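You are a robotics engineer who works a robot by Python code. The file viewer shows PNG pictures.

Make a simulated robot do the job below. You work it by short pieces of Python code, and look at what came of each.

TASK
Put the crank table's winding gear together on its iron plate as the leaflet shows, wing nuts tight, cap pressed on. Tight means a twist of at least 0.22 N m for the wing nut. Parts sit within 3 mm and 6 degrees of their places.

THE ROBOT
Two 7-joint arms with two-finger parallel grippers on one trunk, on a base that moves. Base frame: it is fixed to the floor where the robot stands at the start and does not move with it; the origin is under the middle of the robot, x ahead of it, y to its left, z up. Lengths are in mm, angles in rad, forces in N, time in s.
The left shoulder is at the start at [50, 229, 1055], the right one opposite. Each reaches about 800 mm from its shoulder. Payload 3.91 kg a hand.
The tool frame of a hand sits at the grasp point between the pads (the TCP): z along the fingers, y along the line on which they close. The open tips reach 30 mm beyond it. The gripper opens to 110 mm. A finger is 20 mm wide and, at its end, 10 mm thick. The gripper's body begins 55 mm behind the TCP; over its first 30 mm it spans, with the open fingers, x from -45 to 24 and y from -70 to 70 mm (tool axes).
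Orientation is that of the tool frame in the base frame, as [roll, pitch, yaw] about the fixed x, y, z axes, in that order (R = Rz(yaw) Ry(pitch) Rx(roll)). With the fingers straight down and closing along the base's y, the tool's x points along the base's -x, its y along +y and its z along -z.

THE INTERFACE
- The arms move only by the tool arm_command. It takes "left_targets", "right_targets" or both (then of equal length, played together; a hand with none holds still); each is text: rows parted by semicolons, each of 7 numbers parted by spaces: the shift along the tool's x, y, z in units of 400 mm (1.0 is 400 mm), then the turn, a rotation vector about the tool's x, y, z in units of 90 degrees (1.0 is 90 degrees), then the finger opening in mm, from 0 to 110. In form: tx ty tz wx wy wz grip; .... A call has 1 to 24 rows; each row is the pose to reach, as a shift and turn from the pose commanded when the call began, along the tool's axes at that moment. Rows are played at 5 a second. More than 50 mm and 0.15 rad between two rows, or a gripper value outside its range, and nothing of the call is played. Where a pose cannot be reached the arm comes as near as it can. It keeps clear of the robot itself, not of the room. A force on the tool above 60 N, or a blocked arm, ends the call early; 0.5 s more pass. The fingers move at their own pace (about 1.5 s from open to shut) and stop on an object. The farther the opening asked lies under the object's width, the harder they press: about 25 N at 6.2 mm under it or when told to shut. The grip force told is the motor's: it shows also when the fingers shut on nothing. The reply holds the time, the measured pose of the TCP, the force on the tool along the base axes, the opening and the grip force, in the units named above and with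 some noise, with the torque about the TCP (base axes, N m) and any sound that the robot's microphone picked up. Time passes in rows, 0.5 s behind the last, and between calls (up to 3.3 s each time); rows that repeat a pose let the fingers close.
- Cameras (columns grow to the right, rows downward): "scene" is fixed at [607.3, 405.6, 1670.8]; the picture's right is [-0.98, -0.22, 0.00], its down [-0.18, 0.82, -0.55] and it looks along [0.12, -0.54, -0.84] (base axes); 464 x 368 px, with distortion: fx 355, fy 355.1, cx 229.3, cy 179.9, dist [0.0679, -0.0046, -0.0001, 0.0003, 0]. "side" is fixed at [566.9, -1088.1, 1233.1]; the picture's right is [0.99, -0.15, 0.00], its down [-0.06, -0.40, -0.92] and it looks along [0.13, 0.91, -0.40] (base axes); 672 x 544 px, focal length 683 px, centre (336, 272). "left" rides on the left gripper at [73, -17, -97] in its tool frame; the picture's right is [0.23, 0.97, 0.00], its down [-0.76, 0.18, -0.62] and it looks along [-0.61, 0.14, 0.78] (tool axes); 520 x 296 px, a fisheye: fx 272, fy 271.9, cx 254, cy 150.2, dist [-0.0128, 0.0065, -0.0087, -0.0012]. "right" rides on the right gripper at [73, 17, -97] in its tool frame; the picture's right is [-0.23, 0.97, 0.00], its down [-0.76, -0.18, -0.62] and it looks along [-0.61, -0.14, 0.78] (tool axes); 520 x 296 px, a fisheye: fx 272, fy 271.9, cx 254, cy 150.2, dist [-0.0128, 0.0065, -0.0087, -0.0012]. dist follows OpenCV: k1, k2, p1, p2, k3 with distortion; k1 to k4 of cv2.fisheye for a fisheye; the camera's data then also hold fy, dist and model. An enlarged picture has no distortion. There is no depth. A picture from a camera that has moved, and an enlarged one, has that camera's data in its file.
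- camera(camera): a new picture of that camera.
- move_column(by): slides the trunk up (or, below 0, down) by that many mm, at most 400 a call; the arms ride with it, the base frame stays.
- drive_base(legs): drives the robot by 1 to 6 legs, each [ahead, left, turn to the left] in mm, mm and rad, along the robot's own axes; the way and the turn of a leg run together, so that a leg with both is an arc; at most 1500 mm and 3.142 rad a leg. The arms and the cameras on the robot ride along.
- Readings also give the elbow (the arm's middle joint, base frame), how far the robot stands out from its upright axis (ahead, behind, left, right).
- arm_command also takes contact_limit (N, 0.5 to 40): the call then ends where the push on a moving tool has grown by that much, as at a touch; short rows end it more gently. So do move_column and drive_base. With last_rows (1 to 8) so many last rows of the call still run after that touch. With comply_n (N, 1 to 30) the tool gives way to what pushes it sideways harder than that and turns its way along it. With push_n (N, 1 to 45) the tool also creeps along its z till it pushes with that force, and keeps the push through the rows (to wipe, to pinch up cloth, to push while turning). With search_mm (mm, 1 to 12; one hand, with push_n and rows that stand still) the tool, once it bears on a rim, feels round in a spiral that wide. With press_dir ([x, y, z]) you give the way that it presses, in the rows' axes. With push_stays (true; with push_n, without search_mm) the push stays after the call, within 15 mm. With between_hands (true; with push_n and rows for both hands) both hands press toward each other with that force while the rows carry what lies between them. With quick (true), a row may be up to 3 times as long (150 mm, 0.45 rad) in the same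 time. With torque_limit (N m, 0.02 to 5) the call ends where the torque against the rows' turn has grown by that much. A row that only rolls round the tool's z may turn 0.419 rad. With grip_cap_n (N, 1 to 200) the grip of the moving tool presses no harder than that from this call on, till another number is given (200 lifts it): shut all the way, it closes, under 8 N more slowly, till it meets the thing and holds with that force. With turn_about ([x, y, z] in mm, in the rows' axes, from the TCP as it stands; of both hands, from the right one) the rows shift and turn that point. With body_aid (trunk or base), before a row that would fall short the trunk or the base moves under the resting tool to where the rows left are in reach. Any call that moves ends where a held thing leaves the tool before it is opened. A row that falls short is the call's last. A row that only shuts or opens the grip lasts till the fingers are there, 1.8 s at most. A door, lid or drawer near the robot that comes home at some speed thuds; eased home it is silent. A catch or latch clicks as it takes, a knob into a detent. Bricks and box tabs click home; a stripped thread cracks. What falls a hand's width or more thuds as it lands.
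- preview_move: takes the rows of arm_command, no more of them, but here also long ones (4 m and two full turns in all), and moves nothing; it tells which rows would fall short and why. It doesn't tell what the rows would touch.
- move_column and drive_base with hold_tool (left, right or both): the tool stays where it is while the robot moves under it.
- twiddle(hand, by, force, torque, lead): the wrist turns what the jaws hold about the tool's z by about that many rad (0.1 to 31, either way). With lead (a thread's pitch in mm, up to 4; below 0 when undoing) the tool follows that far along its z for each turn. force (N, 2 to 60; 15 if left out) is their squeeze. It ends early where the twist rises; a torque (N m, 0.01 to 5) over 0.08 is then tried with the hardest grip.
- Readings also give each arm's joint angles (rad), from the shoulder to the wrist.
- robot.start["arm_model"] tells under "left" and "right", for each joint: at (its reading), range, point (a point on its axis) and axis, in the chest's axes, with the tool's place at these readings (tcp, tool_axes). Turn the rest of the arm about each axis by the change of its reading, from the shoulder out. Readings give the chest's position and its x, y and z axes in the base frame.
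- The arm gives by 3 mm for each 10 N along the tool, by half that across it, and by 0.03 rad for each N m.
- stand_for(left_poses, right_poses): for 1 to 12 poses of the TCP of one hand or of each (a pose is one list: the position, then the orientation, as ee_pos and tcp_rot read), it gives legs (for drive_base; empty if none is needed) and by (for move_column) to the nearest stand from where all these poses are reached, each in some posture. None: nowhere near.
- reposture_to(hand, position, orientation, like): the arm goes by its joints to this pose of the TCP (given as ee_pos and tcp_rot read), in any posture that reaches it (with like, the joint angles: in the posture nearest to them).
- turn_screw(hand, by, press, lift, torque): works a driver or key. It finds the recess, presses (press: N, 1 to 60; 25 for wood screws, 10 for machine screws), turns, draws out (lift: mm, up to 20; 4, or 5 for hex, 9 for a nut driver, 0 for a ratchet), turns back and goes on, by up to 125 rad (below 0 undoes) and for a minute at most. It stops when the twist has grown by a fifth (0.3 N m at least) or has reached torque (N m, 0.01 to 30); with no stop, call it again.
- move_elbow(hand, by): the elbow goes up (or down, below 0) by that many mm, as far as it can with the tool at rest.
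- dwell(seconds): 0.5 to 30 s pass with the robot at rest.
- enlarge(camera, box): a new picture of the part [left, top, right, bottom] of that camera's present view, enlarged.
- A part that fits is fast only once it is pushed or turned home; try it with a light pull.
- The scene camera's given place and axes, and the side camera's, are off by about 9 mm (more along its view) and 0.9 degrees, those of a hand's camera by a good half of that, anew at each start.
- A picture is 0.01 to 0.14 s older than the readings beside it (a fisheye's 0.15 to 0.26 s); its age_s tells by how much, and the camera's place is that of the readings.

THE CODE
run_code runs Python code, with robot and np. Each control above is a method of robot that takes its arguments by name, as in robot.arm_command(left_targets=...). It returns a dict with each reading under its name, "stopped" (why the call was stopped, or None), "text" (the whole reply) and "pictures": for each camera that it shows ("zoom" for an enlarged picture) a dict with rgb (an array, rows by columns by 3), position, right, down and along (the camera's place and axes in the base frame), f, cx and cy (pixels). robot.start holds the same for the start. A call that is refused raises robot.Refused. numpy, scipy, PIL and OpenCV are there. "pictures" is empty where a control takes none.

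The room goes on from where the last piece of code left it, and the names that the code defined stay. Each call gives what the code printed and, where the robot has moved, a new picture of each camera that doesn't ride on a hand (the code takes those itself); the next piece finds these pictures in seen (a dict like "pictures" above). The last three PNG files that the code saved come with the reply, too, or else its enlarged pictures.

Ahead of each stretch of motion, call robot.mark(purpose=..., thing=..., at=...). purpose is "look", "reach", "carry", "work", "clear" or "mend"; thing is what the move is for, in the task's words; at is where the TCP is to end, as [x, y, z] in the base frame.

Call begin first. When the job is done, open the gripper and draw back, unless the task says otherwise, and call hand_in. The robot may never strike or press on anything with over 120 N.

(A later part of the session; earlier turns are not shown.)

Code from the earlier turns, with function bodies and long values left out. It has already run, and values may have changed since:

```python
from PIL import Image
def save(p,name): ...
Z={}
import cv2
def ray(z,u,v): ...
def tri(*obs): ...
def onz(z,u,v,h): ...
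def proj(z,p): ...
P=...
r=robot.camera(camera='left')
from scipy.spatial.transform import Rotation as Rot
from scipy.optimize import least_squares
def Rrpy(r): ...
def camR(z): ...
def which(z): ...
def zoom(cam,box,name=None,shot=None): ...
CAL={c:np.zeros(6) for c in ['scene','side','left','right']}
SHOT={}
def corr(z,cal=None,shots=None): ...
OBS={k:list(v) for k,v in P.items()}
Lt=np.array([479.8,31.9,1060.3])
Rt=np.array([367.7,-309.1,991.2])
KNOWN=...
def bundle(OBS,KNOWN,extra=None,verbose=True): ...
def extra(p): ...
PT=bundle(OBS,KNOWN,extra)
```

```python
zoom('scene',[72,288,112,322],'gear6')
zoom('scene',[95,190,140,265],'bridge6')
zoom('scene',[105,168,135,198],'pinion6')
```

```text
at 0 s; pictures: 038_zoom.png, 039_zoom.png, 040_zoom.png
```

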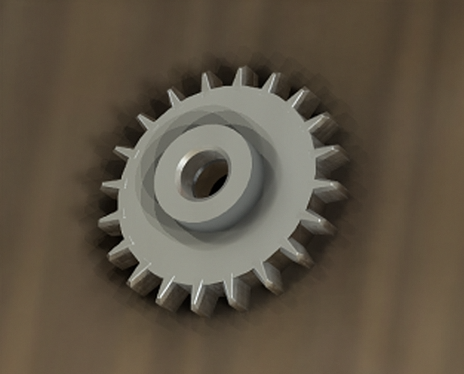

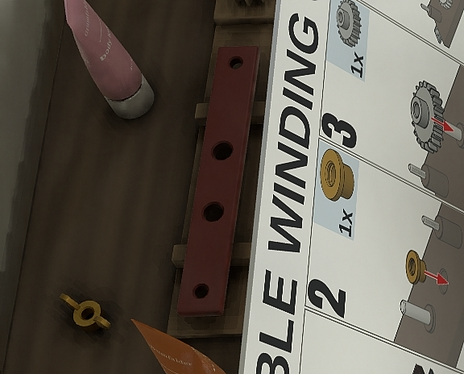

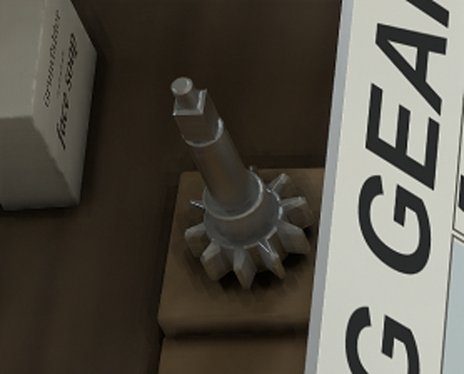

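```python
def T(*obs): 
    return tri(*[(corr(o[0]),o[1],o[2]) for o in obs])
def H(n,u,v,h): return onz(corr(n),u,v,h)
ZT=709.6
a=H('table_scene',318,318,ZT);b=H('table_scene',285,41,ZT);c=H('table_scene',71,336,ZT)
print('table',a,b,c,np.degrees(np.arctan2(*(b-a)[[0]],-(b-a)[1])),np.degrees(np.arctan2((c-a)[1],(c-a)[0])))
TH=np.radians(15.0)
def uv(p):
    d=np.array(p,float)-[534.7,188.7,0];return np.array([d[0]*np.cos(TH)+d[1]*np.sin(TH),-d[0]*np.sin(TH)+d[1]*np.cos(TH),p[2]])
items={
'leaf topL':T(('obs_side',16,37),('table_scene',137,289))[0],
'leaf topR':T(('obs_side',319,141),('obs_scene',232,177))[0],
'leaf botL':H('table_scene',237,316,ZT),'leaf botR':H('obs_side2',192,140,ZT),
'leaf footR':H('obs_side',331,487,ZT),'leaf footL':H('table_scene',150,323,ZT),
'pink top':T(('obs_side',386,270),('beh1',123,135))[0],'pink base':H('beh1',184,235,ZT),
'orange base':H('beh2',284,155,ZT),
'shelf corner':T(('obs_side',411,405),('obs_scene',228,218))[0],
'sill L':T(('obs_side',243,28),('table_scene',8,250))[0],
'towel top':T(('obs_side',288,427),('obs_scene',285,220))[0],
'towel2 top':T(('obs_side',577,274),('obs_scene',171,160))[0],
'yellow top':T(('obs_side2',135,12),('obs_scene',369,239))[0],
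'blue top':T(('obs_side2',211,41),('obs_scene',353,205))[0],
'green top':T(('obs_side2',473,178),('far',218,112))[0],
'green base':H('far',229,226,ZT),
'candle':T(('obs_side2',76,149),('obs_scene',412,235))[0],
'counter':T(('obs_side2',494,443),('obs_scene',424,18))[0],
'soap':H('beh1',212,100,ZT),
'box':H('far',92,185,ZT),'box2':H('far',110,145,ZT),'tin':H('far',235,108,ZT+12),
'gear':H('gear6',204,175,ZT+24),
'bridge h1':H('bridge6',201,290,734),'bridge h2':H('bridge6',213,211,734),'bridge h3':H('bridge6',222,151,734),'bridge h4':H('bridge6',236,63,734),
'leg':H('base_side',500,530,0),
'knee':T(('base_side',155,290),('robot_scene',340,342))[0],
}
for k,v in {**PT,**items}.items(): print(k,v,uv(v))
print([ (H('obs_scene',u,v,items['sill L'][2]),uv(H('obs_scene',u,v,items['sill L'][2]))) for u,v in [(140,27),(105,190),(62,370)]])
```

```text
table [538.75 191.37 709.6 ] [ 785.22 -669.91  709.6 ] [1053.    345.36  709.6 ] 15.969336436213998 16.67079608355157
studL top [662.34  69.38 769.39] [  92.41 -148.29  769.39]
pin top [679.09  13.55 758.41] [  94.14 -206.55  758.41]
studR top [703.63 -69.   769.47] [  96.48 -292.64  769.47]
hole [690.   -23.22 723.85] [  95.16 -244.89  723.85]
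corner nearL [617.66  76.28 723.52] [  51.04 -130.06  723.52]
corner nearR [669.69 -99.2  723.38] [  55.88 -313.02  723.38]
corner farR [748.84 -75.96 723.46] [ 138.34 -311.07  723.46]
bush [594.28 164.91 722.89] [ 51.39 -38.4  722.89]
nut1 [ 807.33 -462.77  719.28] [  94.72 -699.83  719.28]
knob [ 830.84 -531.62  762.4 ] [  99.61 -772.43  762.4 ]
sq [ 886.01 -501.05  722.76] [ 160.82 -757.18  722.76]
cap [ 983.62 -522.2   723.56] [ 249.63 -802.86  723.56]
nut2 [1067.03  137.68  719.23] [ 500.98 -187.06  719.23]
pinion top [1056.08  -80.44  792.3 ] [ 433.95 -394.91  792.3 ]
bridge h4 [1040.31  -22.49  734.  ] [ 433.72 -334.85  734.  ]
bridge h3 [1025.92   33.77  734.  ] [ 434.38 -276.79  734.  ]
bridge h2 [1016.29   70.19  734.  ] [ 434.5  -239.12  734.  ]
corner farL [696.66  99.28 723.52] [ 133.29 -128.29  723.52]
lugR [ 712.63 -100.13  716.72] [  97.11 -325.04  716.72]
lugL [653.37  99.75 716.68] [  91.6  -116.63  716.68]
tcorner [534.7  188.68 709.81] [ -0.01  -0.02 709.81]
leaf topL [857.63 272.61 973.46] [333.65  -2.54 973.46]
leaf topR [ 977.1  -129.73  975.03] [ 344.91 -422.08  975.03]
leaf botL [714.27 226.64 709.6 ] [183.27  -9.83 709.6 ]
leaf botR [ 836.33 -153.73  709.6 ] [ 202.72 -408.83  709.6 ]
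leaf footR [1018.48 -118.35  709.6 ] [ 387.82 -421.79  709.6 ]
leaf footL [896.6  282.82 709.6 ] [373.93  -2.75 709.6 ]
pink top [1100.86    3.85  832.58] [ 499.02 -325.08  832.58]
pink base [1102.68    4.93  709.6 ] [ 501.06 -324.52  709.6 ]
orange base [974.95 176.87 709.6 ] [ 422.18 -125.37  709.6 ]
shelf corner [1043.34 -175.18  799.3 ] [ 397.13 -483.13  799.3 ]
sill L [1077.45  265.8   983.98] [544.22 -66.   983.98]
towel top [ 945.65 -195.12  798.1 ] [ 297.61 -477.11  798.1 ]
towel2 top [1131.86 -202.8   898.41] [ 475.48 -532.72  898.41]
yellow top [ 781.6  -163.14  832.78] [ 147.43 -403.75  832.78]
blue top [ 825.59 -227.04  833.21] [ 173.38 -476.86  833.21]
green top [ 926.59 -448.38  834.76] [ 213.65 -716.8   834.76]
green base [ 928.63 -446.14  709.6 ] [ 216.2  -715.17  709.6 ]
candle [ 721.88 -240.48  758.38] [  69.72 -463.    758.38]
counter [ 799.65 -710.97  876.48] [  23.07 -937.59  876.48]
soap [1126.93  -95.29  709.6 ] [ 498.55 -427.59  709.6 ]
box [1058.9  -466.59  709.6 ] [ 336.73 -768.64  709.6 ]
box2 [1059.03 -517.3   709.6 ] [ 323.74 -817.65  709.6 ]
tin [ 958.43 -575.31  721.6 ] [ 211.55 -847.65  721.6 ]
gear [997.61 263.97 733.6 ] [466.62 -47.11 733.6 ]
bridge h1 [1004.25  116.    734.  ] [ 434.74 -191.75  734.  ]
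leg [582.94 177.89   0.  ] [ 43.8  -22.93   0.  ]
knee [223.98 137.43 437.16] [-313.41   30.9   437.16]
[(array([1258.75, -418.72,  983.98]), array([ 542.17, -774.12,  983.98])), (array([1141.77,  -58.7 ,  983.98]), array([ 522.35, -396.09,  983.98])), (array([1060.01,  209.67,  983.98]), array([ 512.83, -115.71,  983.98]))]
at 0 s; pictures: none, as the robot has not moved
```

```python
zoom('scene',[0,215,77,285],'sill_scene')
zoom('side',[460,70,572,162],'sill_side')
zoom('side',[160,0,520,300],'room_side')
```

```text
at 0 s; pictures: 041_zoom.png, 042_zoom.png, 043_zoom.png
```

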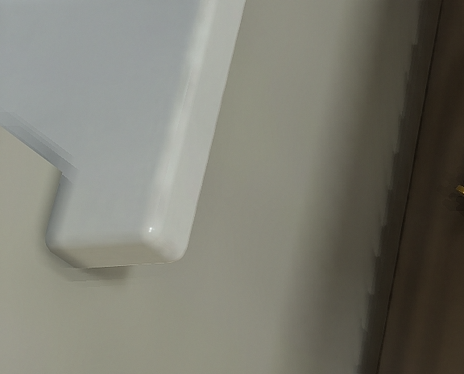

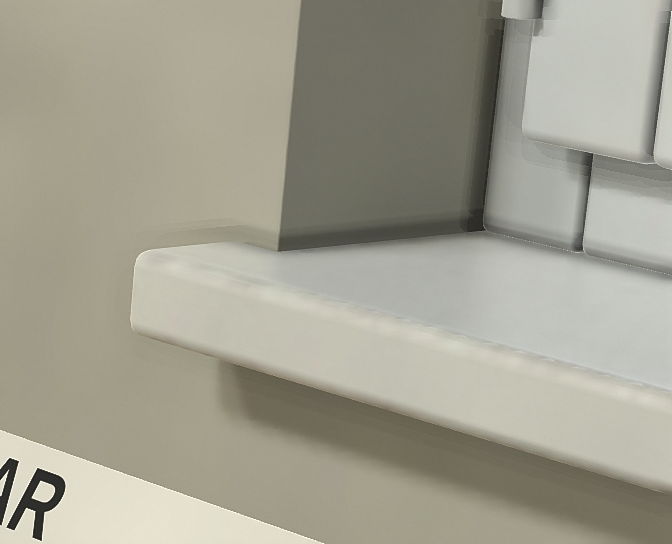

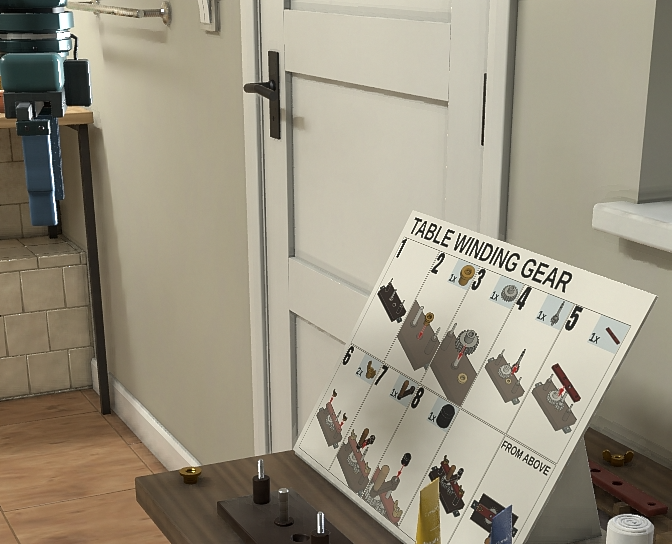

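```python
TH=np.radians(16.2)
def xy(u,v,z): return np.array([534.7+u*np.cos(TH)-v*np.sin(TH),188.7+u*np.sin(TH)+v*np.cos(TH),z])
for nm,o in {'sill top front':(('sill_scene',153,238),('sill_side',135,251)),'sill bot front':(('sill_scene',185,261),('sill_side',130,331)),'reveal':(('sill_scene',62,176),('sill_side',278,251)),'sill wall':(('sill_scene',47,246),('sill_side',228,242))}.items():
    p,e=T(*o);print(nm,p,e,uv(p))
zs=T(('sill_scene',153,238),('sill_side',135,251))[0][2]
print([uv(H('obs_scene',u,v,zs)) for u,v in [(140,27),(62,370)]],uv(H('sill_side',670,392,zs)))
print('table back',uv(H('sill_scene',380,372,ZT)),uv(H('sill_scene',441,2,ZT)))
for k,v in {**PT,**items}.items(): print(k,uv(v))
def down(yaw): # yaw: heading of the tool's -x
    return [np.pi,0,float((np.pi+yaw+np.pi)%(2*np.pi)-np.pi)]
for nm,p in [('gear',items['gear']),('nut2',PT['nut2']),('pinion',PT['pinion top'])]:
    print(nm,robot.stand_for(left_poses=[[float(p[0]),float(p[1]),float(p[2]+20)]+down(TH)])['text'])
```

```text
sill top front [1057.23  250.98  977.83] [1.3, 1.3] [519.16 -85.97 977.83]
sill bot front [1057.77  250.47  950.87] [0.9, 0.9] [519.54 -86.62 950.87]
reveal [1102.67  236.63  978.84] [1.3, 1.3] [ 558.79 -112.43  978.84]
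sill wall [1094.45  262.25  977.48] [1.5, 1.5] [558.04 -85.54 977.48]
[array([ 529.42, -794.18,  977.83]), array([ 513.74, -129.32,  977.83])] [ 528.07 -336.79  977.83]
table back [ 539.94 -116.87  709.6 ] [ 543.51 -323.21  709.6 ]
studL top [  89.29 -150.19  769.39]
pin top [  89.79 -208.48  758.41]
studR top [  90.33 -294.59  769.47]
hole [  90.01 -246.83  723.85]
corner nearL [  48.3  -131.1   723.52]
corner nearR [  49.31 -314.12  723.38]
corner farR [ 131.79 -313.9   723.46]
bush [ 50.57 -39.47 722.89]
nut1 [  80.05 -701.66  719.28]
knob [  83.42 -774.34  762.4 ]
sq [ 144.93 -760.38  722.76]
cap [ 232.76 -807.91  723.56]
nut2 [ 496.96 -197.51  719.23]
pinion top [ 425.59 -403.91  792.3 ]
bridge h4 [ 426.62 -343.86  734.  ]
bridge h3 [ 428.49 -285.82  734.  ]
bridge h2 [ 429.4  -248.17  734.  ]
corner farL [ 130.58 -131.05  723.52]
lugR [  90.28 -327.01  716.72]
lugL [  89.14 -118.52  716.68]
tcorner [ -0.01  -0.02 709.81]
leaf topL [333.52  -9.52 973.46]
leaf topR [ 336.   -429.21  975.03]
leaf botL [183.03 -13.66 709.6 ]
leaf botR [ 194.12 -412.98  709.6 ]
leaf footR [ 378.9  -429.82  709.6 ]
leaf footL [373.79 -10.58 709.6 ]
pink top [ 492.1  -335.46  832.58]
pink base [ 494.15 -334.94  709.6 ]
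orange base [ 419.47 -134.18  709.6 ]
shelf corner [ 386.92 -491.34  799.3 ]
sill L [542.71 -77.38 983.98]
towel top [ 287.55 -483.24  798.1 ]
towel2 top [ 464.22 -542.56  898.41]
yellow top [ 138.94 -406.75  832.78]
blue top [ 163.35 -480.39  833.21]
green top [ 198.59 -721.12  834.76]
green base [ 201.18 -719.54  709.6 ]
candle [  60.01 -464.36  758.38]
counter [   3.43 -937.86  876.48]
soap [ 489.48 -437.94  709.6 ]
box [ 320.56 -775.52  709.6 ]
box2 [ 306.55 -824.25  709.6 ]
tin [ 193.75 -851.89  721.6 ]
gear [465.53 -56.87 733.6 ]
bridge h1 [ 430.63 -200.81  734.  ]
leg [ 43.31 -23.84   0.  ]
knee [-312.69   37.46  437.16]
gear legs: [[375.0, -75.0, 0.0], [0.0, 0.0, -0.524]]
by: -100.0
nut2 legs: [[375.0, -75.0, 0.0], [0.0, 0.0, -1.047]]
by: -100.0
pinion legs: [[525.0, -375.0, 0.0]]
by: -100.0
at 0 s; pictures: scene, side
```

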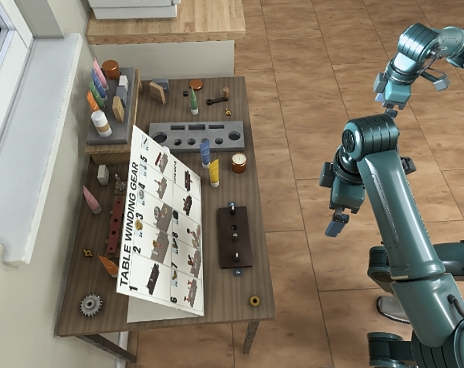

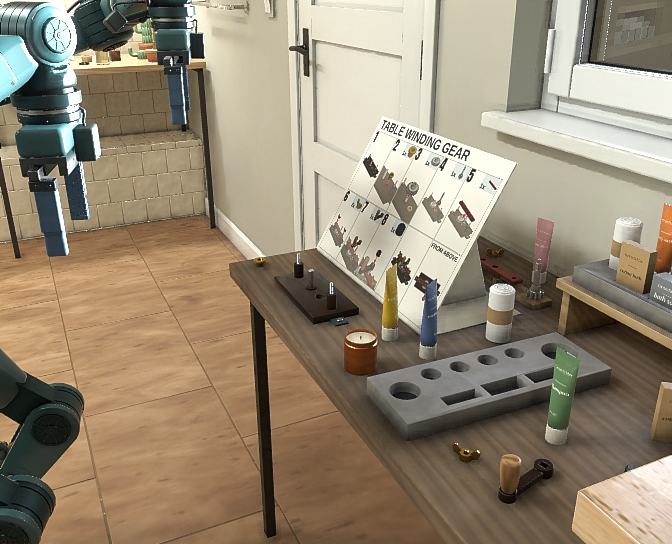

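```python
r=robot.preview_move(left_targets="0 0 0.5 0 0 0 110")
print({k:v for k,v in r.items() if k!='pictures'})
for nm,(u,v,h) in {'bin bottom':(275,108,0),'bin rim':(278,133,280),'leg2':(207,101,0),'leg1':(378,17,0)}.items(): print(nm,uv(H('right0',u,v,h)))
print('foot',H('robot_scene',352,292,20),'knees',H('robot_scene',342,240,440),H('robot_scene',340,342,440))
zoom('scene',[350,230,464,368],'legs_scene')
zoom('side',[0,320,200,544],'legs_side')
zoom('right',[220,90,330,190],'bin',shot='R0')
```

```text
{'stopped': None, 'text': 'every row is in reach', 'every row is in reach': ''}
bin bottom [ 222.6  -614.34    0.  ]
bin rim [ 170.16 -595.62  280.  ]
leg2 [  36.87 -866.41    0.  ]
leg1 [ 25.94 -23.62   0.  ]
foot [  56.57 -125.49   20.  ] knees [ 224.28 -122.55  440.  ] [225.14 138.1  440.  ]
at 0 s; pictures: scene, side, 049_zoom.png, 050_zoom.png, 051_zoom.png
```

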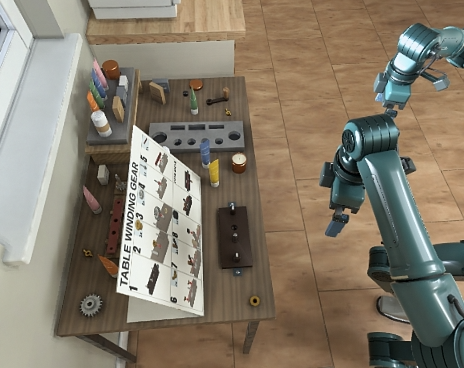

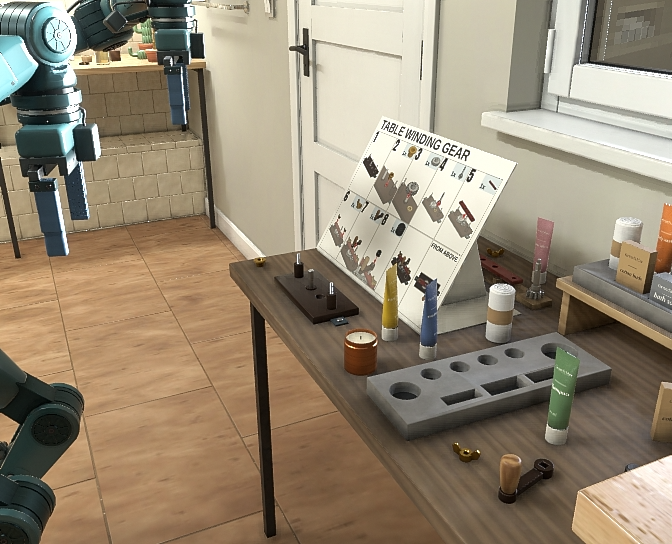

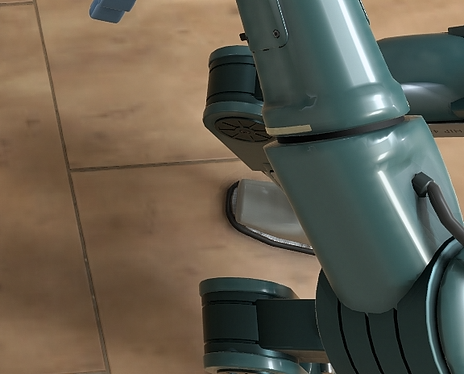

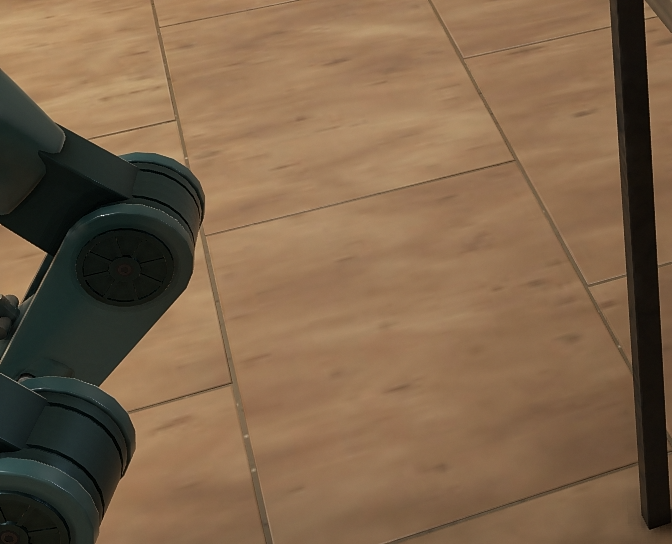

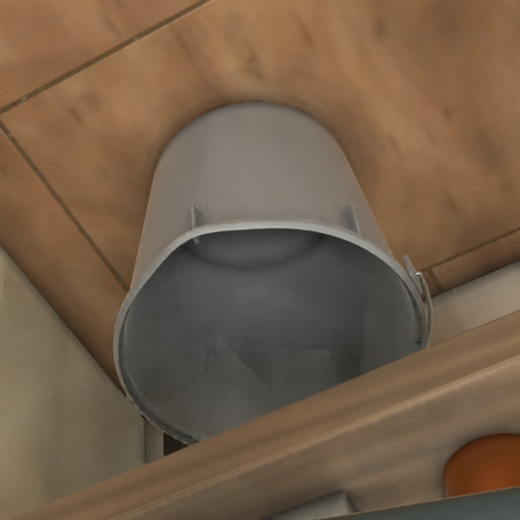

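```python
AM=robot.start['arm_model']
def hat(a): return np.array([[0,-a[2],a[1]],[a[2],0,-a[0]],[-a[1],a[0],0]])
ARM={}
for h in AM:
    m=AM[h];ax=np.array(m['axis']);ax/=np.linalg.norm(ax,axis=1)[:,None]
    U,_,V=np.linalg.svd(np.array(m['tool_axes']).T)
    ARM[h]=dict(at=np.array(m['at']),ax=ax,pt=np.array(m['point']),tcp=np.array(m['tcp']),R=U@V,rng=np.array(m['range']),K=[hat(a) for a in ax])
    ARM[h]['K2']=[k@k for k in ARM[h]['K']]
def fk(h,q):
    m=ARM[h];R=np.eye(3);t=np.zeros(3);P_=np.zeros((7,3));A=np.zeros((7,3));d=np.asarray(q)-m['at'];s=np.sin(d);c=1-np.cos(d)
    for i in range(7):
        P_[i]=R@m['pt'][i]+t;A[i]=R@m['ax'][i]
        R=R@(np.eye(3)+s[i]*m['K'][i]+c[i]*m['K2'][i]);t=P_[i]-R@m['pt'][i]
    return R@m['tcp']+t,R@m['R'],P_,A
def rotv(R):
    return cv2.Rodrigues(np.ascontiguousarray(R))[0].ravel()
def jac(p,P_,A): return np.vstack([np.cross(A,p-P_).T/300,A.T])
def ik(h,p,R,q0,it=40,lim=True):
    q=np.array(q0,float);rg=ARM[h]['rng']
    for _ in range(it):
        pp,RR,P_,A=fk(h,q);e=np.r_[(p-pp)/300,rotv(R@RR.T)];n=np.linalg.norm(e)
        if n<3e-4: return q,True
        J=jac(pp,P_,A);dq=J.T@np.linalg.solve(J@J.T+1e-4*np.eye(6)+0.02*n*np.eye(6),e)
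        mx=np.abs(dq).max()
        if mx>.5: dq*=.5/mx
        q+=dq
        if lim:q=np.clip(q,rg[:,0]+.02,rg[:,1]-.02)
    return q,False
def Rz(a): return np.array([[np.cos(a),-np.sin(a),0],[np.sin(a),np.cos(a),0],[0,0,1.]])
RT=Rz(TH);OT=np.array([534.7,188.7,0])
def sdbox(P_,lo,hi):
    c=(np.array(lo)+hi)/2;e=(np.array(hi)-lo)/2;d=np.abs(P_-c)-e
    return np.linalg.norm(np.maximum(d,0),axis=1)+np.minimum(d.max(1),0)
def sdcyl(P_,u,v,r,zt):
    a=np.hypot(P_[:,0]-u,P_[:,1]-v)-r;b=P_[:,2]-zt
    return np.hypot(np.maximum(a,0),np.maximum(b,0))+np.minimum(np.maximum(a,b),0)
def sdslab(P_,a,b,v0,v1,th):
    a=np.array(a,float);b=np.array(b,float);Q=P_[:,[0,2]]-a;d=b-a;t=np.clip(Q@d/(d@d),0,1);w=np.linalg.norm(Q-t[:,None]*d,axis=1)
    dv=np.maximum(np.maximum(v0-P_[:,1],P_[:,1]-v1),0);return np.hypot(w,dv)-th
OB={'leaf':lambda P_:sdslab(P_,(187,712),(335,974),-428,-11,3),'prop':lambda P_:sdslab(P_,(290,893),(362,712),-428,-11,3),
'sill':lambda P_:sdbox(P_,[519,-810,950],[700,-85,979]),'wall':lambda P_:np.minimum(sdbox(P_,[557,-2000,0],[900,2000,979]),np.minimum(sdbox(P_,[557,-112,0],[900,2000,2500]),640-P_[:,0])),
'orange':lambda P_:sdcyl(P_,419,-134,18,835),'pink':lambda P_:sdcyl(P_,493,-335,18,835),'yellow':lambda P_:sdcyl(P_,139,-407,18,835),'blue':lambda P_:sdcyl(P_,163,-480,18,835),'green':lambda P_:sdcyl(P_,200,-720,18,836),
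'shelf':lambda P_:np.minimum(sdbox(P_,[385,-900,700],[541,-490,820]),sdbox(P_,[410,-900,700],[541,-515,950])),'towel':lambda P_:sdcyl(P_,288,-483,23,800),'candle':lambda P_:sdcyl(P_,60,-464,27,762),
'soap':lambda P_:sdbox(P_,[475,-470,700],[505,-420,770]),'counter':lambda P_:sdbox(P_,[-20,-1600,0],[560,-935,880]),'boxes':lambda P_:sdbox(P_,[300,-850,700],[375,-760,800]),'tray':lambda P_:sdbox(P_,[15,-650,700],[350,-520,735])}
def toolpts(h,op):
    s=-17 if h=='left' else 17;L=[]
    for sg in(-1,1):
        for z in(25,10,-5,-20,-35,-48):
            for x in(-5,5): L.append((x,sg*(op/2+(5 if z>0 else 8)),z,6 if z>0 else 8))
    for x in(-33,-10,12):
        for y in(-58,-30,0,30,58):
            for z in(-67,-90,-112): L.append((x,y,z,13))
    L+=[(0,0,-135,45),(0,0,-160,45),(78,s,-102,26),(55,s*.6,-122,14)]
    return np.array(L,float)
def armpts(P_):
    S,E,W=P_[1],P_[3],P_[5]
    L=[np.r_[S+(E-S)*t,62] for t in np.linspace(0,.85,5)]+[np.r_[E,68]]+[np.r_[E+(W-E)*t,r] for t,r in zip(np.linspace(.15,.88,7),[56,52,48,46,44,44,44])]+[np.r_[W,55]]
    return np.array(L)
def clear(X,skip=()):
    Pq=(X[:,:3]-OT)@RT;d={k:float((f(Pq)-X[:,3]).min()) for k,f in OB.items() if k not in skip};k=min(d,key=d.get);return d[k],k
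def toolclear(h,p,R,op,skip=()):
    X=toolpts(h,op);X[:,:3]=X[:,:3]@R.T+p;return clear(X,skip)
def armclear(h,q,cp,cR):
    X=armpts(fk(h,q)[2]);X[:,:3]=X[:,:3]@cR.T+cp;return clear(X)
def Rtool(yaw,tilt=0,tdir=0):
    # yaw (deg, table frame): direction in which the camera side (+x) points; tilt (deg): the top of the tool leans toward tdir
    R=Rz(TH+np.radians(yaw))@np.diag([1.,-1,-1]);a=TH+np.radians(tdir)
    return Rot.from_rotvec(np.radians(tilt)*np.array([-np.sin(a),np.cos(a),0])).as_matrix()@R
def stand(u,v,hd,z): return xy(u,v,z),Rz(TH+np.radians(hd))
def manifold(h,p,R,cp,cR,step=.12,seeds=None):
    pl=cR.T@(p-cp);Rl=cR.T@R;rg=ARM[h]['rng']
    if np.linalg.norm(pl-190*Rl[:,2]-ARM[h]['pt'][1])>606: return []
    out=[]
    for q0 in seeds or [[1.2,.6,-1.,1.2,-1.2,1.3,-2.],[1.2,.6,-1.,1.2,-1.2,1.3,0],[1.2,.6,-1.,1.2,-1.2,1.3,2]]:
        q,ok=ik(h,pl,Rl,q0,60)
        if ok: break
    if not ok: return []
    out=[q]
    for sg in(1,-1):
        qq=q.copy();prev=None;lst=[]
        for _ in range(45):
            pp,RR,P_,A=fk(h,qq);n=np.linalg.svd(jac(pp,P_,A))[2][-1]
            if prev is None: n=n*sg*np.sign(n[2])
            elif n@prev<0:n=-n
            prev=n;qq,ok=ik(h,pl,Rl,qq+step*n,8,lim=False)
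            if not ok or (qq<rg[:,0]+.02).any() or (qq>rg[:,1]-.02).any():break
            lst.append(qq)
        out=out+lst if sg>0 else lst[::-1]+out
    return out
for nm,p,op,ys in [('gear',xy(465.5,-57,754),45,range(0,360,30)),('pinion',xy(425.6,-404,793),30,range(0,360,30)),('bridge',xy(429,-267,755),40,[90,270])]:
    print(nm,[(y,)+tuple(np.round(toolclear('left',p,Rtool(y),op)[:1]))+toolclear('left',p,Rtool(y),op)[1:] for y in ys])
for t in (0,10,15,20):
    print('nut2',t,[(y,round(toolclear('left',xy(497,-197.5,712)-30*Rtool(y,t,180)[:,2],Rtool(y,t,180),36)[0])) for y in range(0,360,30)])
# wings of nut 2 and nut 1
print(uv(H('bridge6',61,297,730)),uv(H('bridge6',108,325,730)))
print(uv(T(('crank_side',77,105),('far',362,212))[0]),uv(T(('crank_side',196,146),('far',381,238))[0]))
```

```text
gear [(0, np.float64(-12.0), 'wall'), (30, np.float64(6.0), 'wall'), (60, np.float64(22.0), 'wall'), (90, np.float64(14.0), 'orange'), (120, np.float64(-8.0), 'orange'), (150, np.float64(3.0), 'orange'), (180, np.float64(8.0), 'orange'), (210, np.float64(-3.0), 'orange'), (240, np.float64(-5.0), 'orange'), (270, np.float64(20.0), 'wall'), (300, np.float64(7.0), 'orange'), (330, np.float64(-11.0), 'wall')]
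pinion [(0, np.float64(27.0), 'wall'), (30, np.float64(29.0), 'soap'), (60, np.float64(25.0), 'soap'), (90, np.float64(25.0), 'soap'), (120, np.float64(19.0), 'pink'), (150, np.float64(18.0), 'pink'), (180, np.float64(18.0), 'pink'), (210, np.float64(29.0), 'soap'), (240, np.float64(10.0), 'shelf'), (270, np.float64(7.0), 'shelf'), (300, np.float64(18.0), 'pink'), (330, np.float64(19.0), 'pink')]
bridge [(90, np.float64(5.0), 'pink'), (270, np.float64(11.0), 'pink')]
nut2 0 [(0, -44), (30, -25), (60, -9), (90, -11), (120, -20), (150, -11), (180, 8), (210, -11), (240, -20), (270, -11), (300, -20), (330, -42)]
nut2 10 [(0, -20), (30, -4), (60, -3), (90, -3), (120, -28), (150, 0), (180, 15), (210, -4), (240, -6), (270, 0), (300, 4), (330, -18)]
nut2 15 [(0, -15), (30, -10), (60, -7), (90, -13), (120, -35), (150, 5), (180, 3), (210, -10), (240, -15), (270, 0), (300, 14), (330, -5)]
nut2 20 [(0, -23), (30, -13), (60, -7), (90, -22), (120, -26), (150, 11), (180, -7), (210, -12), (240, -23), (270, 0), (300, 7), (330, -2)]
[ 508.59 -203.06  730.  ] [ 480.34 -185.11  730.  ]
[  78.18 -697.71  734.71] [  82.94 -700.53  715.95]
at 0 s; pictures: none, as the robot has not moved
```

```python
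import time
Rn=Rtool(305,15,180)
KEY={'gear':(xy(465.5,-57,754),Rtool(65)),'pinion':(xy(425.6,-404,795),Rtool(60)),'bridge90':(xy(429,-262,756),Rtool(90)),'bridge270':(xy(429,-262,756),Rtool(270)),
'nut':(xy(497,-197.5,713)-30*Rn[:,2],Rn),'pin':(xy(90,-208,775),Rtool(90)),'pin270':(xy(90,-230,775),Rtool(270))}
def evalstand(st,h='left',keys=KEY):
    cp,cR=stand(*st);o={}
    for k,(p,R) in keys.items():
        ms=manifold(h,p,R,cp,cR,step=.2)
        cs=[armclear(h,q,cp,cR)[0] for q in ms]
        o[k]=(int(max(cs)),int(min(cs)),len(cs)) if cs else None
    return o
t=time.time()
for st in [(170,170,-90,1100),(170,170,-90,1200),(100,170,-90,1100),(100,170,-90,1200),(130,150,-110,1150),(200,150,-110,1150),(50,150,-90,1150),(-150,-350,0,1200),(-190,-300,-35,1200),(-190,-300,-35,1120),(-210,-250,-70,1180)]:
    print(st,evalstand(st))
print(time.time()-t)
```

```text
(170, 170, -90, 1100) {'gear': (-146, -215, 20), 'pinion': None, 'bridge90': (-54, -140, 17), 'bridge270': (-55, -140, 17), 'nut': (-102, -171, 16), 'pin': (96, -54, 17), 'pin270': (96, -56, 17)}
(170, 170, -90, 1200) {'gear': (-134, -200, 17), 'pinion': None, 'bridge90': (-7, -124, 17), 'bridge270': (-2, -125, 18), 'nut': (-78, -151, 15), 'pin': (96, -55, 15), 'pin270': (96, -63, 15)}
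(100, 170, -90, 1100) {'gear': (-33, -150, 25), 'pinion': (3, -46, 10), 'bridge90': (1, -105, 18), 'bridge270': (13, -105, 19), 'nut': (-1, -127, 20), 'pin': (100, -51, 16), 'pin270': (99, -55, 16)}
(100, 170, -90, 1200) {'gear': (-125, -144, 16), 'pinion': (33, 9, 17), 'bridge90': (7, -82, 17), 'bridge270': (35, -82, 18), 'nut': (-20, -105, 17), 'pin': (132, -63, 15), 'pin270': (140, -70, 16)}
(130, 150, -110, 1150) {'gear': (-119, -148, 8), 'pinion': None, 'bridge90': (-4, -122, 25), 'bridge270': (18, -121, 27), 'nut': (24, -102, 23), 'pin': (114, -55, 17), 'pin270': (114, -60, 17)}
(200, 150, -110, 1150) {'gear': None, 'pinion': (-12, -41, 13), 'bridge90': (2, -135, 23), 'bridge270': (-21, -139, 23), 'nut': (-78, -167, 22), 'pin': (96, -53, 17), 'pin270': (96, -49, 17)}
(50, 150, -90, 1150) {'gear': (-37, -100, 23), 'pinion': (33, -24, 18), 'bridge90': (9, -66, 17), 'bridge270': (21, -66, 20), 'nut': (24, -83, 19), 'pin': (137, -68, 17), 'pin270': (137, -69, 17)}
(-150, -350, 0, 1200) {'gear': None, 'pinion': None, 'bridge90': (-17, -41, 15), 'bridge270': (-16, -41, 15), 'nut': None, 'pin': (150, 150, 5), 'pin270': (150, 150, 16)}
(-190, -300, -35, 1200) {'gear': (5, -46, 21), 'pinion': (33, -32, 17), 'bridge90': (19, -38, 19), 'bridge270': (18, -38, 18), 'nut': (14, -44, 18), 'pin': (150, 96, 12), 'pin270': (150, 82, 17)}
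(-190, -300, -35, 1120) {'gear': (5, -45, 22), 'pinion': (30, -48, 18), 'bridge90': (14, -45, 20), 'bridge270': (11, -45, 19), 'nut': (6, -41, 19), 'pin': None, 'pin270': None}
(-210, -250, -70, 1180) {'gear': (5, -46, 31), 'pinion': (33, -47, 23), 'bridge90': (33, 21, 25), 'bridge270': (33, 21, 26), 'nut': (27, 19, 31), 'pin': None, 'pin270': None}
1.656590223312378
at 0 s; pictures: none, as the robot has not moved
```

```python
KEY['gear']=(xy(465.5,-57,754),Rtool(75))
KEY['pin']=(xy(90,-208,770),Rtool(180))
KEY['pin90']=(xy(90,-230,780),Rtool(90))
t=time.time();rows=[]
for u in(-200,-150,-100):
  for hd in(0,-20,-40,-60):
    for v in(-150,-250,-350,-450):
      for z in(1200,1270):
        o=evalstand((u,v,hd,z))
        if all(o.values()): rows.append((min(x[0] for x in o.values()),(u,v,hd,z),o))
rows.sort(key=lambda r:-r[0])
for r in rows[:30]: print(r[1],r[2])
print(time.time()-t)
```

```text
(-200, -250, -40, 1200) {'gear': (5, -47, 21), 'pinion': (30, -27, 17), 'bridge90': (20, -42, 19), 'bridge270': (19, -43, 18), 'nut': (16, -48, 18), 'pin': (148, 73, 18), 'pin270': (150, 62, 17), 'pin90': (121, 63, 13)}
(-200, -250, -40, 1270) {'gear': (5, -32, 20), 'pinion': (23, 0, 17), 'bridge90': (17, -45, 18), 'bridge270': (17, -45, 18), 'nut': (12, -32, 17), 'pin': (148, 106, 16), 'pin270': (150, 98, 15), 'pin90': (147, 100, 12)}
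(-200, -350, -40, 1200) {'gear': (5, -45, 22), 'pinion': (33, -45, 19), 'bridge90': (19, -39, 21), 'bridge270': (19, -39, 21), 'nut': (12, -36, 20), 'pin': (148, 133, 23), 'pin270': (150, 121, 21), 'pin90': (153, 124, 15)}
(-200, -350, -40, 1270) {'gear': (5, -24, 22), 'pinion': (33, -20, 18), 'bridge90': (20, -44, 20), 'bridge270': (20, -44, 20), 'nut': (15, -37, 20), 'pin': (148, 148, 15), 'pin270': (150, 136, 17), 'pin90': (153, 137, 12)}
(-200, -150, -60, 1200) {'gear': (5, -44, 27), 'pinion': (33, -35, 18), 'bridge90': (29, -48, 21), 'bridge270': (29, -48, 21), 'nut': (27, -42, 20), 'pin': (133, 22, 18), 'pin270': (119, 14, 18), 'pin90': (106, 14, 17)}
(-200, -150, -60, 1270) {'gear': (5, -39, 25), 'pinion': (33, -5, 18), 'bridge90': (28, -38, 20), 'bridge270': (28, -38, 20), 'nut': (27, -43, 19), 'pin': (142, 65, 16), 'pin270': (134, 59, 16), 'pin90': (137, 59, 16)}
(-150, -350, -20, 1200) {'gear': (5, -44, 19), 'pinion': (32, -36, 17), 'bridge90': (17, -38, 18), 'bridge270': (16, -37, 17), 'nut': (8, -41, 16), 'pin': (148, 107, 16), 'pin270': (150, 95, 16), 'pin90': (148, 97, 9)}
(-150, -350, -20, 1270) {'gear': (5, -25, 18), 'pinion': (28, -8, 15), 'bridge90': (15, -45, 17), 'bridge270': (15, -44, 16), 'nut': (7, -36, 16), 'pin': (148, 130, 15), 'pin270': (150, 125, 13), 'pin90': (153, 127, 8)}
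(-150, -150, -40, 1200) {'gear': (5, -36, 21), 'pinion': (25, -13, 16), 'bridge90': (28, -46, 17), 'bridge270': (28, -47, 17), 'nut': (27, -50, 16), 'pin': (95, -1, 14), 'pin270': (120, -5, 15), 'pin90': (123, -5, 15)}
(-150, -250, -40, 1200) {'gear': (5, -45, 23), 'pinion': (33, -44, 18), 'bridge90': (32, -48, 19), 'bridge270': (31, -47, 19), 'nut': (27, -42, 18), 'pin': (117, 21, 13), 'pin270': (98, 11, 14), 'pin90': (103, 12, 14)}
(-150, -250, -40, 1270) {'gear': (5, -39, 22), 'pinion': (33, -14, 17), 'bridge90': (32, -37, 18), 'bridge270': (31, -38, 18), 'nut': (27, -44, 17), 'pin': (105, 64, 11), 'pin270': (110, 57, 12), 'pin90': (110, 58, 12)}
(-150, -150, -60, 1200) {'gear': (5, 5, 22), 'pinion': (33, -46, 19), 'bridge90': (34, -50, 15), 'bridge270': (35, -50, 21), 'nut': (27, -49, 21), 'pin': (64, -25, 14), 'pin270': (73, -31, 15), 'pin90': (77, -30, 15)}
(-150, -150, -60, 1270) {'gear': (5, -44, 25), 'pinion': (33, -17, 18), 'bridge90': (35, -46, 20), 'bridge270': (35, -47, 20), 'nut': (27, -45, 19), 'pin': (87, 25, 12), 'pin270': (92, 20, 13), 'pin90': (99, 21, 13)}
(-100, -250, -20, 1200) {'gear': (5, -41, 18), 'pinion': (33, -29, 16), 'bridge90': (28, -48, 16), 'bridge270': (28, -48, 16), 'nut': (27, -44, 15), 'pin': (119, 13, 12), 'pin270': (101, 7, 13), 'pin90': (100, 7, 13)}
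(-100, -250, -20, 1270) {'gear': (5, -41, 18), 'pinion': (25, 4, 14), 'bridge90': (25, -37, 16), 'bridge270': (25, -35, 15), 'nut': (26, -46, 14), 'pin': (129, 57, 10), 'pin270': (135, 52, 11), 'pin90': (131, 53, 11)}
(-100, -350, -20, 1200) {'gear': (5, -48, 20), 'pinion': (33, -44, 17), 'bridge90': (29, -48, 18), 'bridge270': (28, -48, 17), 'nut': (23, -48, 16), 'pin': (148, 56, 10), 'pin270': (141, 43, 11), 'pin90': (123, 45, 10)}
(-100, -150, -40, 1200) {'gear': (5, -27, 21), 'pinion': (33, -34, 16), 'bridge90': (10, -53, 9), 'bridge270': (35, -54, 17), 'nut': (27, -53, 16), 'pin': (94, -44, 14), 'pin270': (98, -41, 14), 'pin90': (114, -43, 14)}
(-100, -150, -40, 1270) {'gear': (5, -42, 20), 'pinion': (33, 3, 16), 'bridge90': (35, -47, 17), 'bridge270': (35, -46, 16), 'nut': (27, -43, 15), 'pin': (90, 7, 11), 'pin270': (107, 6, 12), 'pin90': (108, 6, 12)}
(-100, -250, -40, 1200) {'gear': (5, -40, 25), 'pinion': (33, -50, 18), 'bridge90': (29, -48, 13), 'bridge270': (35, -50, 19), 'nut': (27, -50, 19), 'pin': (19, -28, 7), 'pin270': (40, -35, 10), 'pin90': (46, -33, 10)}
(-100, -450, 0, 1200) {'gear': (5, -39, 17), 'pinion': (30, -37, 16), 'bridge90': (10, -45, 17), 'bridge270': (8, -44, 16), 'nut': (-1, -33, 16), 'pin': (148, 148, 19), 'pin270': (150, 150, 18), 'pin90': (153, 153, 2)}
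(-100, -350, 0, 1200) {'gear': (5, -40, 17), 'pinion': (18, -19, 14), 'bridge90': (9, -41, 16), 'bridge270': (8, -40, 15), 'nut': (-2, -37, 14), 'pin': (148, 116, 14), 'pin270': (150, 104, 14), 'pin90': (148, 106, 7)}
15.290643215179443
at 0 s; pictures: none, as the robot has not moved
```

```python
from PIL import ImageDraw
def overlay(n,pts,fn,circles=None,scale=1):
    z=corr(n);im=Image.fromarray(np.asarray(z['rgb']).astype('uint8'))
    if scale!=1: im=im.resize((int(im.width*scale),int(im.height*scale)),Image.LANCZOS)
    d=ImageDraw.Draw(im)
    for p in pts:
        u,v=(proj(z,p[:3])+.5)*scale-.5
        if len(p)>3:
            r=p[3]*z['f']/((np.array(p[:3])-z['position'])@z['along'])*scale;d.ellipse([u-r,v-r,u+r,v+r],outline=(255,0,0))
        else: d.ellipse([u-1,v-1,u+1,v+1],fill=(255,0,0))
    im.save(fn)
zoom('scene',[300,10,464,140],'armR_scene');zoom('scene',[300,100,464,368],'armL_scene');zoom('side',[0,0,230,190],'arm_side')
X=[]
for h in('left','right'):
    p,R,P_,A=fk(h,ARM[h]['at']);a=armpts(P_);b=toolpts(h,110)[-4:];b[:,:3]=b[:,:3]@R.T+p;c=np.vstack([a,b]);c[:,2]+=1055;X+=list(c)
overlay('armR_scene',X,'o1.png',scale=2);overlay('armL_scene',X,'o2.png',scale=2);overlay('arm_side',X,'o3.png',scale=1.4)
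```

```text
at 0 s; pictures: o1.png, o2.png, o3.png
```

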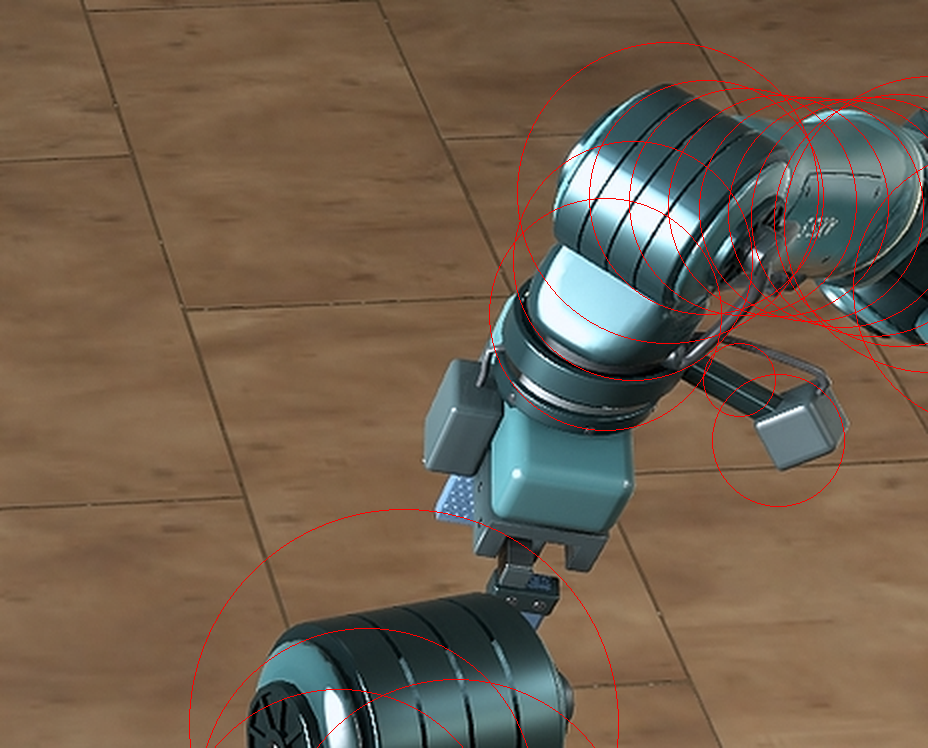

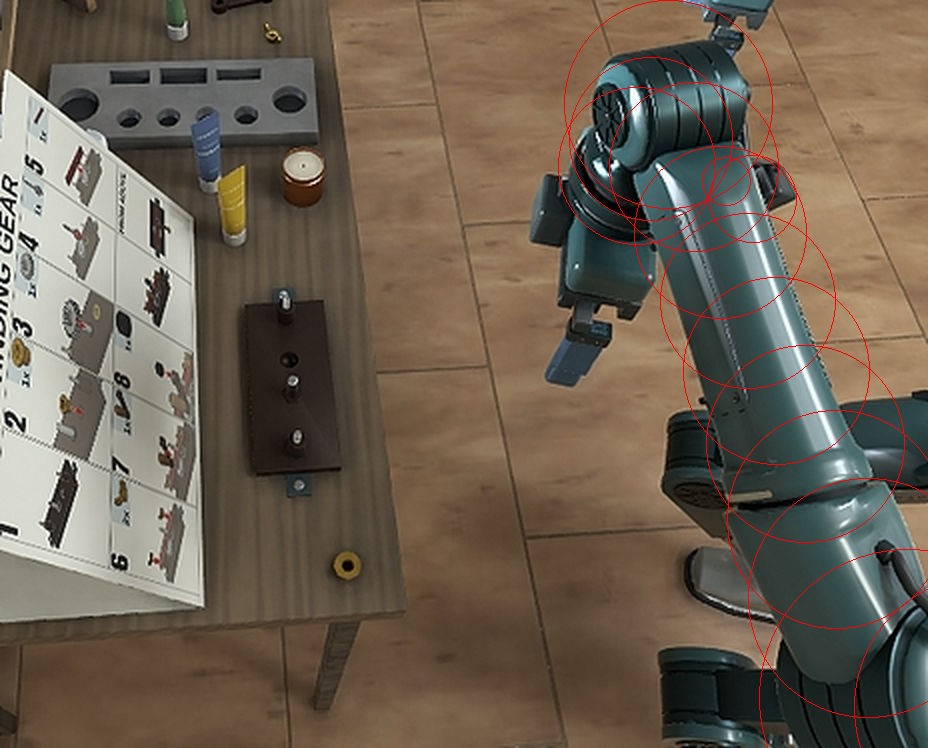

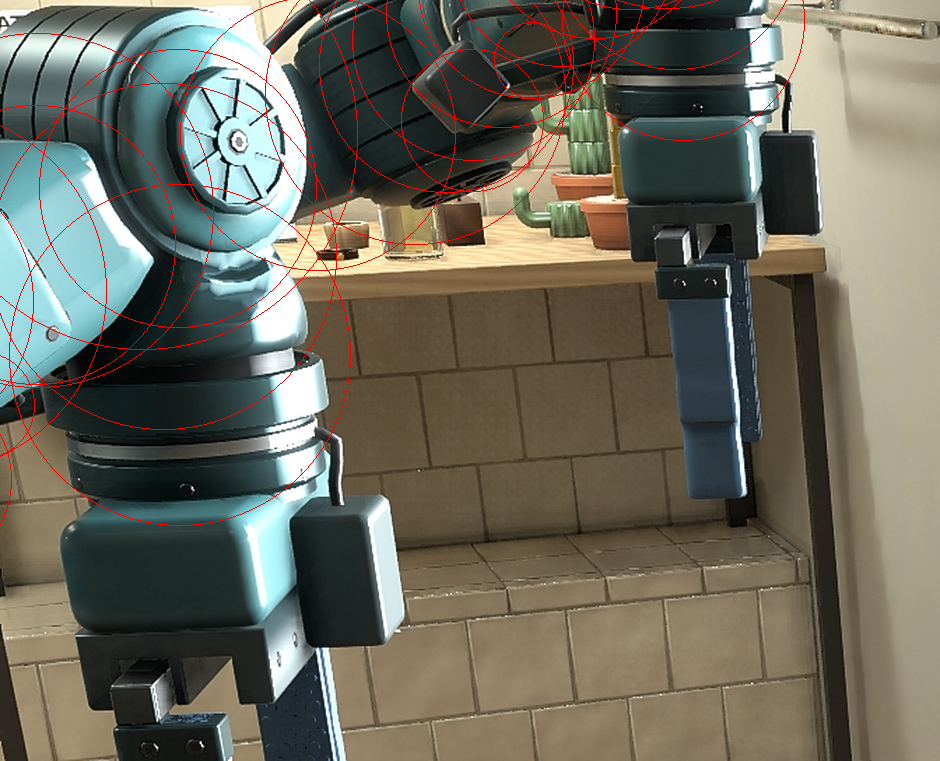

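```python
def toolpts(h,op):
    s=-17 if h=='left' else 17;L=[]
    for sg in(-1,1):
        for z in(25,10,-5,-20,-35,-48):
            for x in(-5,5): L.append((x,sg*(op/2+(5 if z>0 else 8)),z,6 if z>0 else 8))
    for x in(-13,13):
        for y in(-46,-23,0,23,46):
            for z in(-67,-85,-104): L.append((x,y,z,14))
    for y in(-12,12):
        for z in(-80,-104): L.append((-34,y,z,13))
    L+=[(0,0,-130,39),(0,0,-160,38),(80,s*1.08,-106,21),(52,s*.7,-122,12)]
    return np.array(L,float)
def armpts(P_):
    S,E,W=P_[1],P_[3],P_[5]
    L=[np.r_[S+(E-S)*t,60] for t in np.linspace(0,.85,5)]+[np.r_[E,66]]+[np.r_[E+(W-E)*t,r] for t,r in zip(np.linspace(.15,.9,9),[52,48,44,42,40,38,38,38,38])]+[np.r_[W,46]]
    return np.array(L)
for y in (140,150,160,170,180,190):
    print(y,[(t,round(toolclear('left',xy(497,-197.5,713)-30*Rtool(y,t,y)[:,2],Rtool(y,t,y),30)[0]),toolclear('left',xy(497,-197.5,713)-30*Rtool(y,t,y)[:,2],Rtool(y,t,y),30)[1],round(clear(np.array([np.r_[xy(497,-197.5,713)-220*Rtool(y,t,y)[:,2],46]]))[0])) for t in(8,10,12,14,16)])
for y in (310,320,330):
    print(y,[(t,round(toolclear('left',xy(497,-197.5,713)-30*Rtool(y,t,y-180)[:,2],Rtool(y,t,y-180),30)[0]),toolclear('left',xy(497,-197.5,713)-30*Rtool(y,t,y-180)[:,2],Rtool(y,t,y-180),30)[1],round(clear(np.array([np.r_[xy(497,-197.5,713)-220*Rtool(y,t,y-180)[:,2],46]]))[0])) for t in(10,14,18,22)])
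for nm,p,op,ys in [('gear',xy(465.5,-57,754),40,range(60,300,15)),('pinion',xy(425.6,-404,793),30,range(60,300,15)),('bridge',xy(429,-267,755),40,[90,270])]:
    print(nm,[(y,round(toolclear('left',p,Rtool(y),op)[0]),toolclear('left',p,Rtool(y),op)[1]) for y in ys])
zoom('side',[518,250,556,300],'pinion_side6');zoom('side',[322,275,342,315],'stud6');zoom('side',[246,252,274,272],'bush6')
```

```text
140 [(8, -19, 'orange', 3), (10, -22, 'orange', 9), (12, -21, 'orange', 15), (14, -19, 'orange', 21), (16, -17, 'orange', 27)]
150 [(8, -5, 'orange', 6), (10, -5, 'orange', 13), (12, -4, 'orange', 19), (14, -3, 'orange', 26), (16, -1, 'orange', 33)]
160 [(8, 12, 'orange', 8), (10, 13, 'orange', 15), (12, 14, 'orange', 23), (14, 15, 'orange', 30), (16, 14, 'orange', 37)]
170 [(8, 25, 'orange', 10), (10, 21, 'orange', 17), (12, 16, 'orange', 25), (14, 11, 'orange', 32), (16, 7, 'orange', 40)]
180 [(8, 19, 'orange', 10), (10, 14, 'orange', 18), (12, 10, 'orange', 25), (14, 6, 'orange', 33), (16, 2, 'orange', 40)]
190 [(8, 15, 'orange', 10), (10, 11, 'orange', 17), (12, 8, 'orange', 25), (14, 5, 'orange', 32), (16, 3, 'orange', 40)]
310 [(10, -11, 'wall', 5), (14, -4, 'wall', 15), (18, -5, 'orange', 25), (22, -13, 'orange', 36)]
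320 [(10, -15, 'wall', 9), (14, -7, 'wall', 21), (18, -2, 'orange', 33), (22, -9, 'orange', 36)]
330 [(10, -18, 'wall', 13), (14, -9, 'wall', 26), (18, -5, 'orange', 40), (22, -13, 'orange', 36)]
gear [(60, 26, 'orange'), (75, 23, 'orange'), (90, 24, 'orange'), (105, 21, 'orange'), (120, 13, 'orange'), (135, 10, 'orange'), (150, 13, 'orange'), (165, 10, 'orange'), (180, 14, 'orange'), (195, 17, 'orange'), (210, 5, 'orange'), (225, 4, 'orange'), (240, 4, 'orange'), (255, 15, 'orange'), (270, 31, 'wall'), (285, 21, 'orange')]
pinion [(60, 25, 'soap'), (75, 26, 'soap'), (90, 25, 'soap'), (105, 27, 'soap'), (120, 26, 'pink'), (135, 28, 'pink'), (150, 23, 'leaf'), (165, 20, 'leaf'), (180, 22, 'leaf'), (195, 31, 'leaf'), (210, 29, 'soap'), (225, 26, 'soap'), (240, 13, 'shelf'), (255, 8, 'shelf'), (270, 10, 'shelf'), (285, 17, 'shelf')]
bridge [(90, 23, 'orange'), (270, 18, 'pink')]
at 0 s; pictures: 056_zoom.png, 057_zoom.png, 058_zoom.png
```

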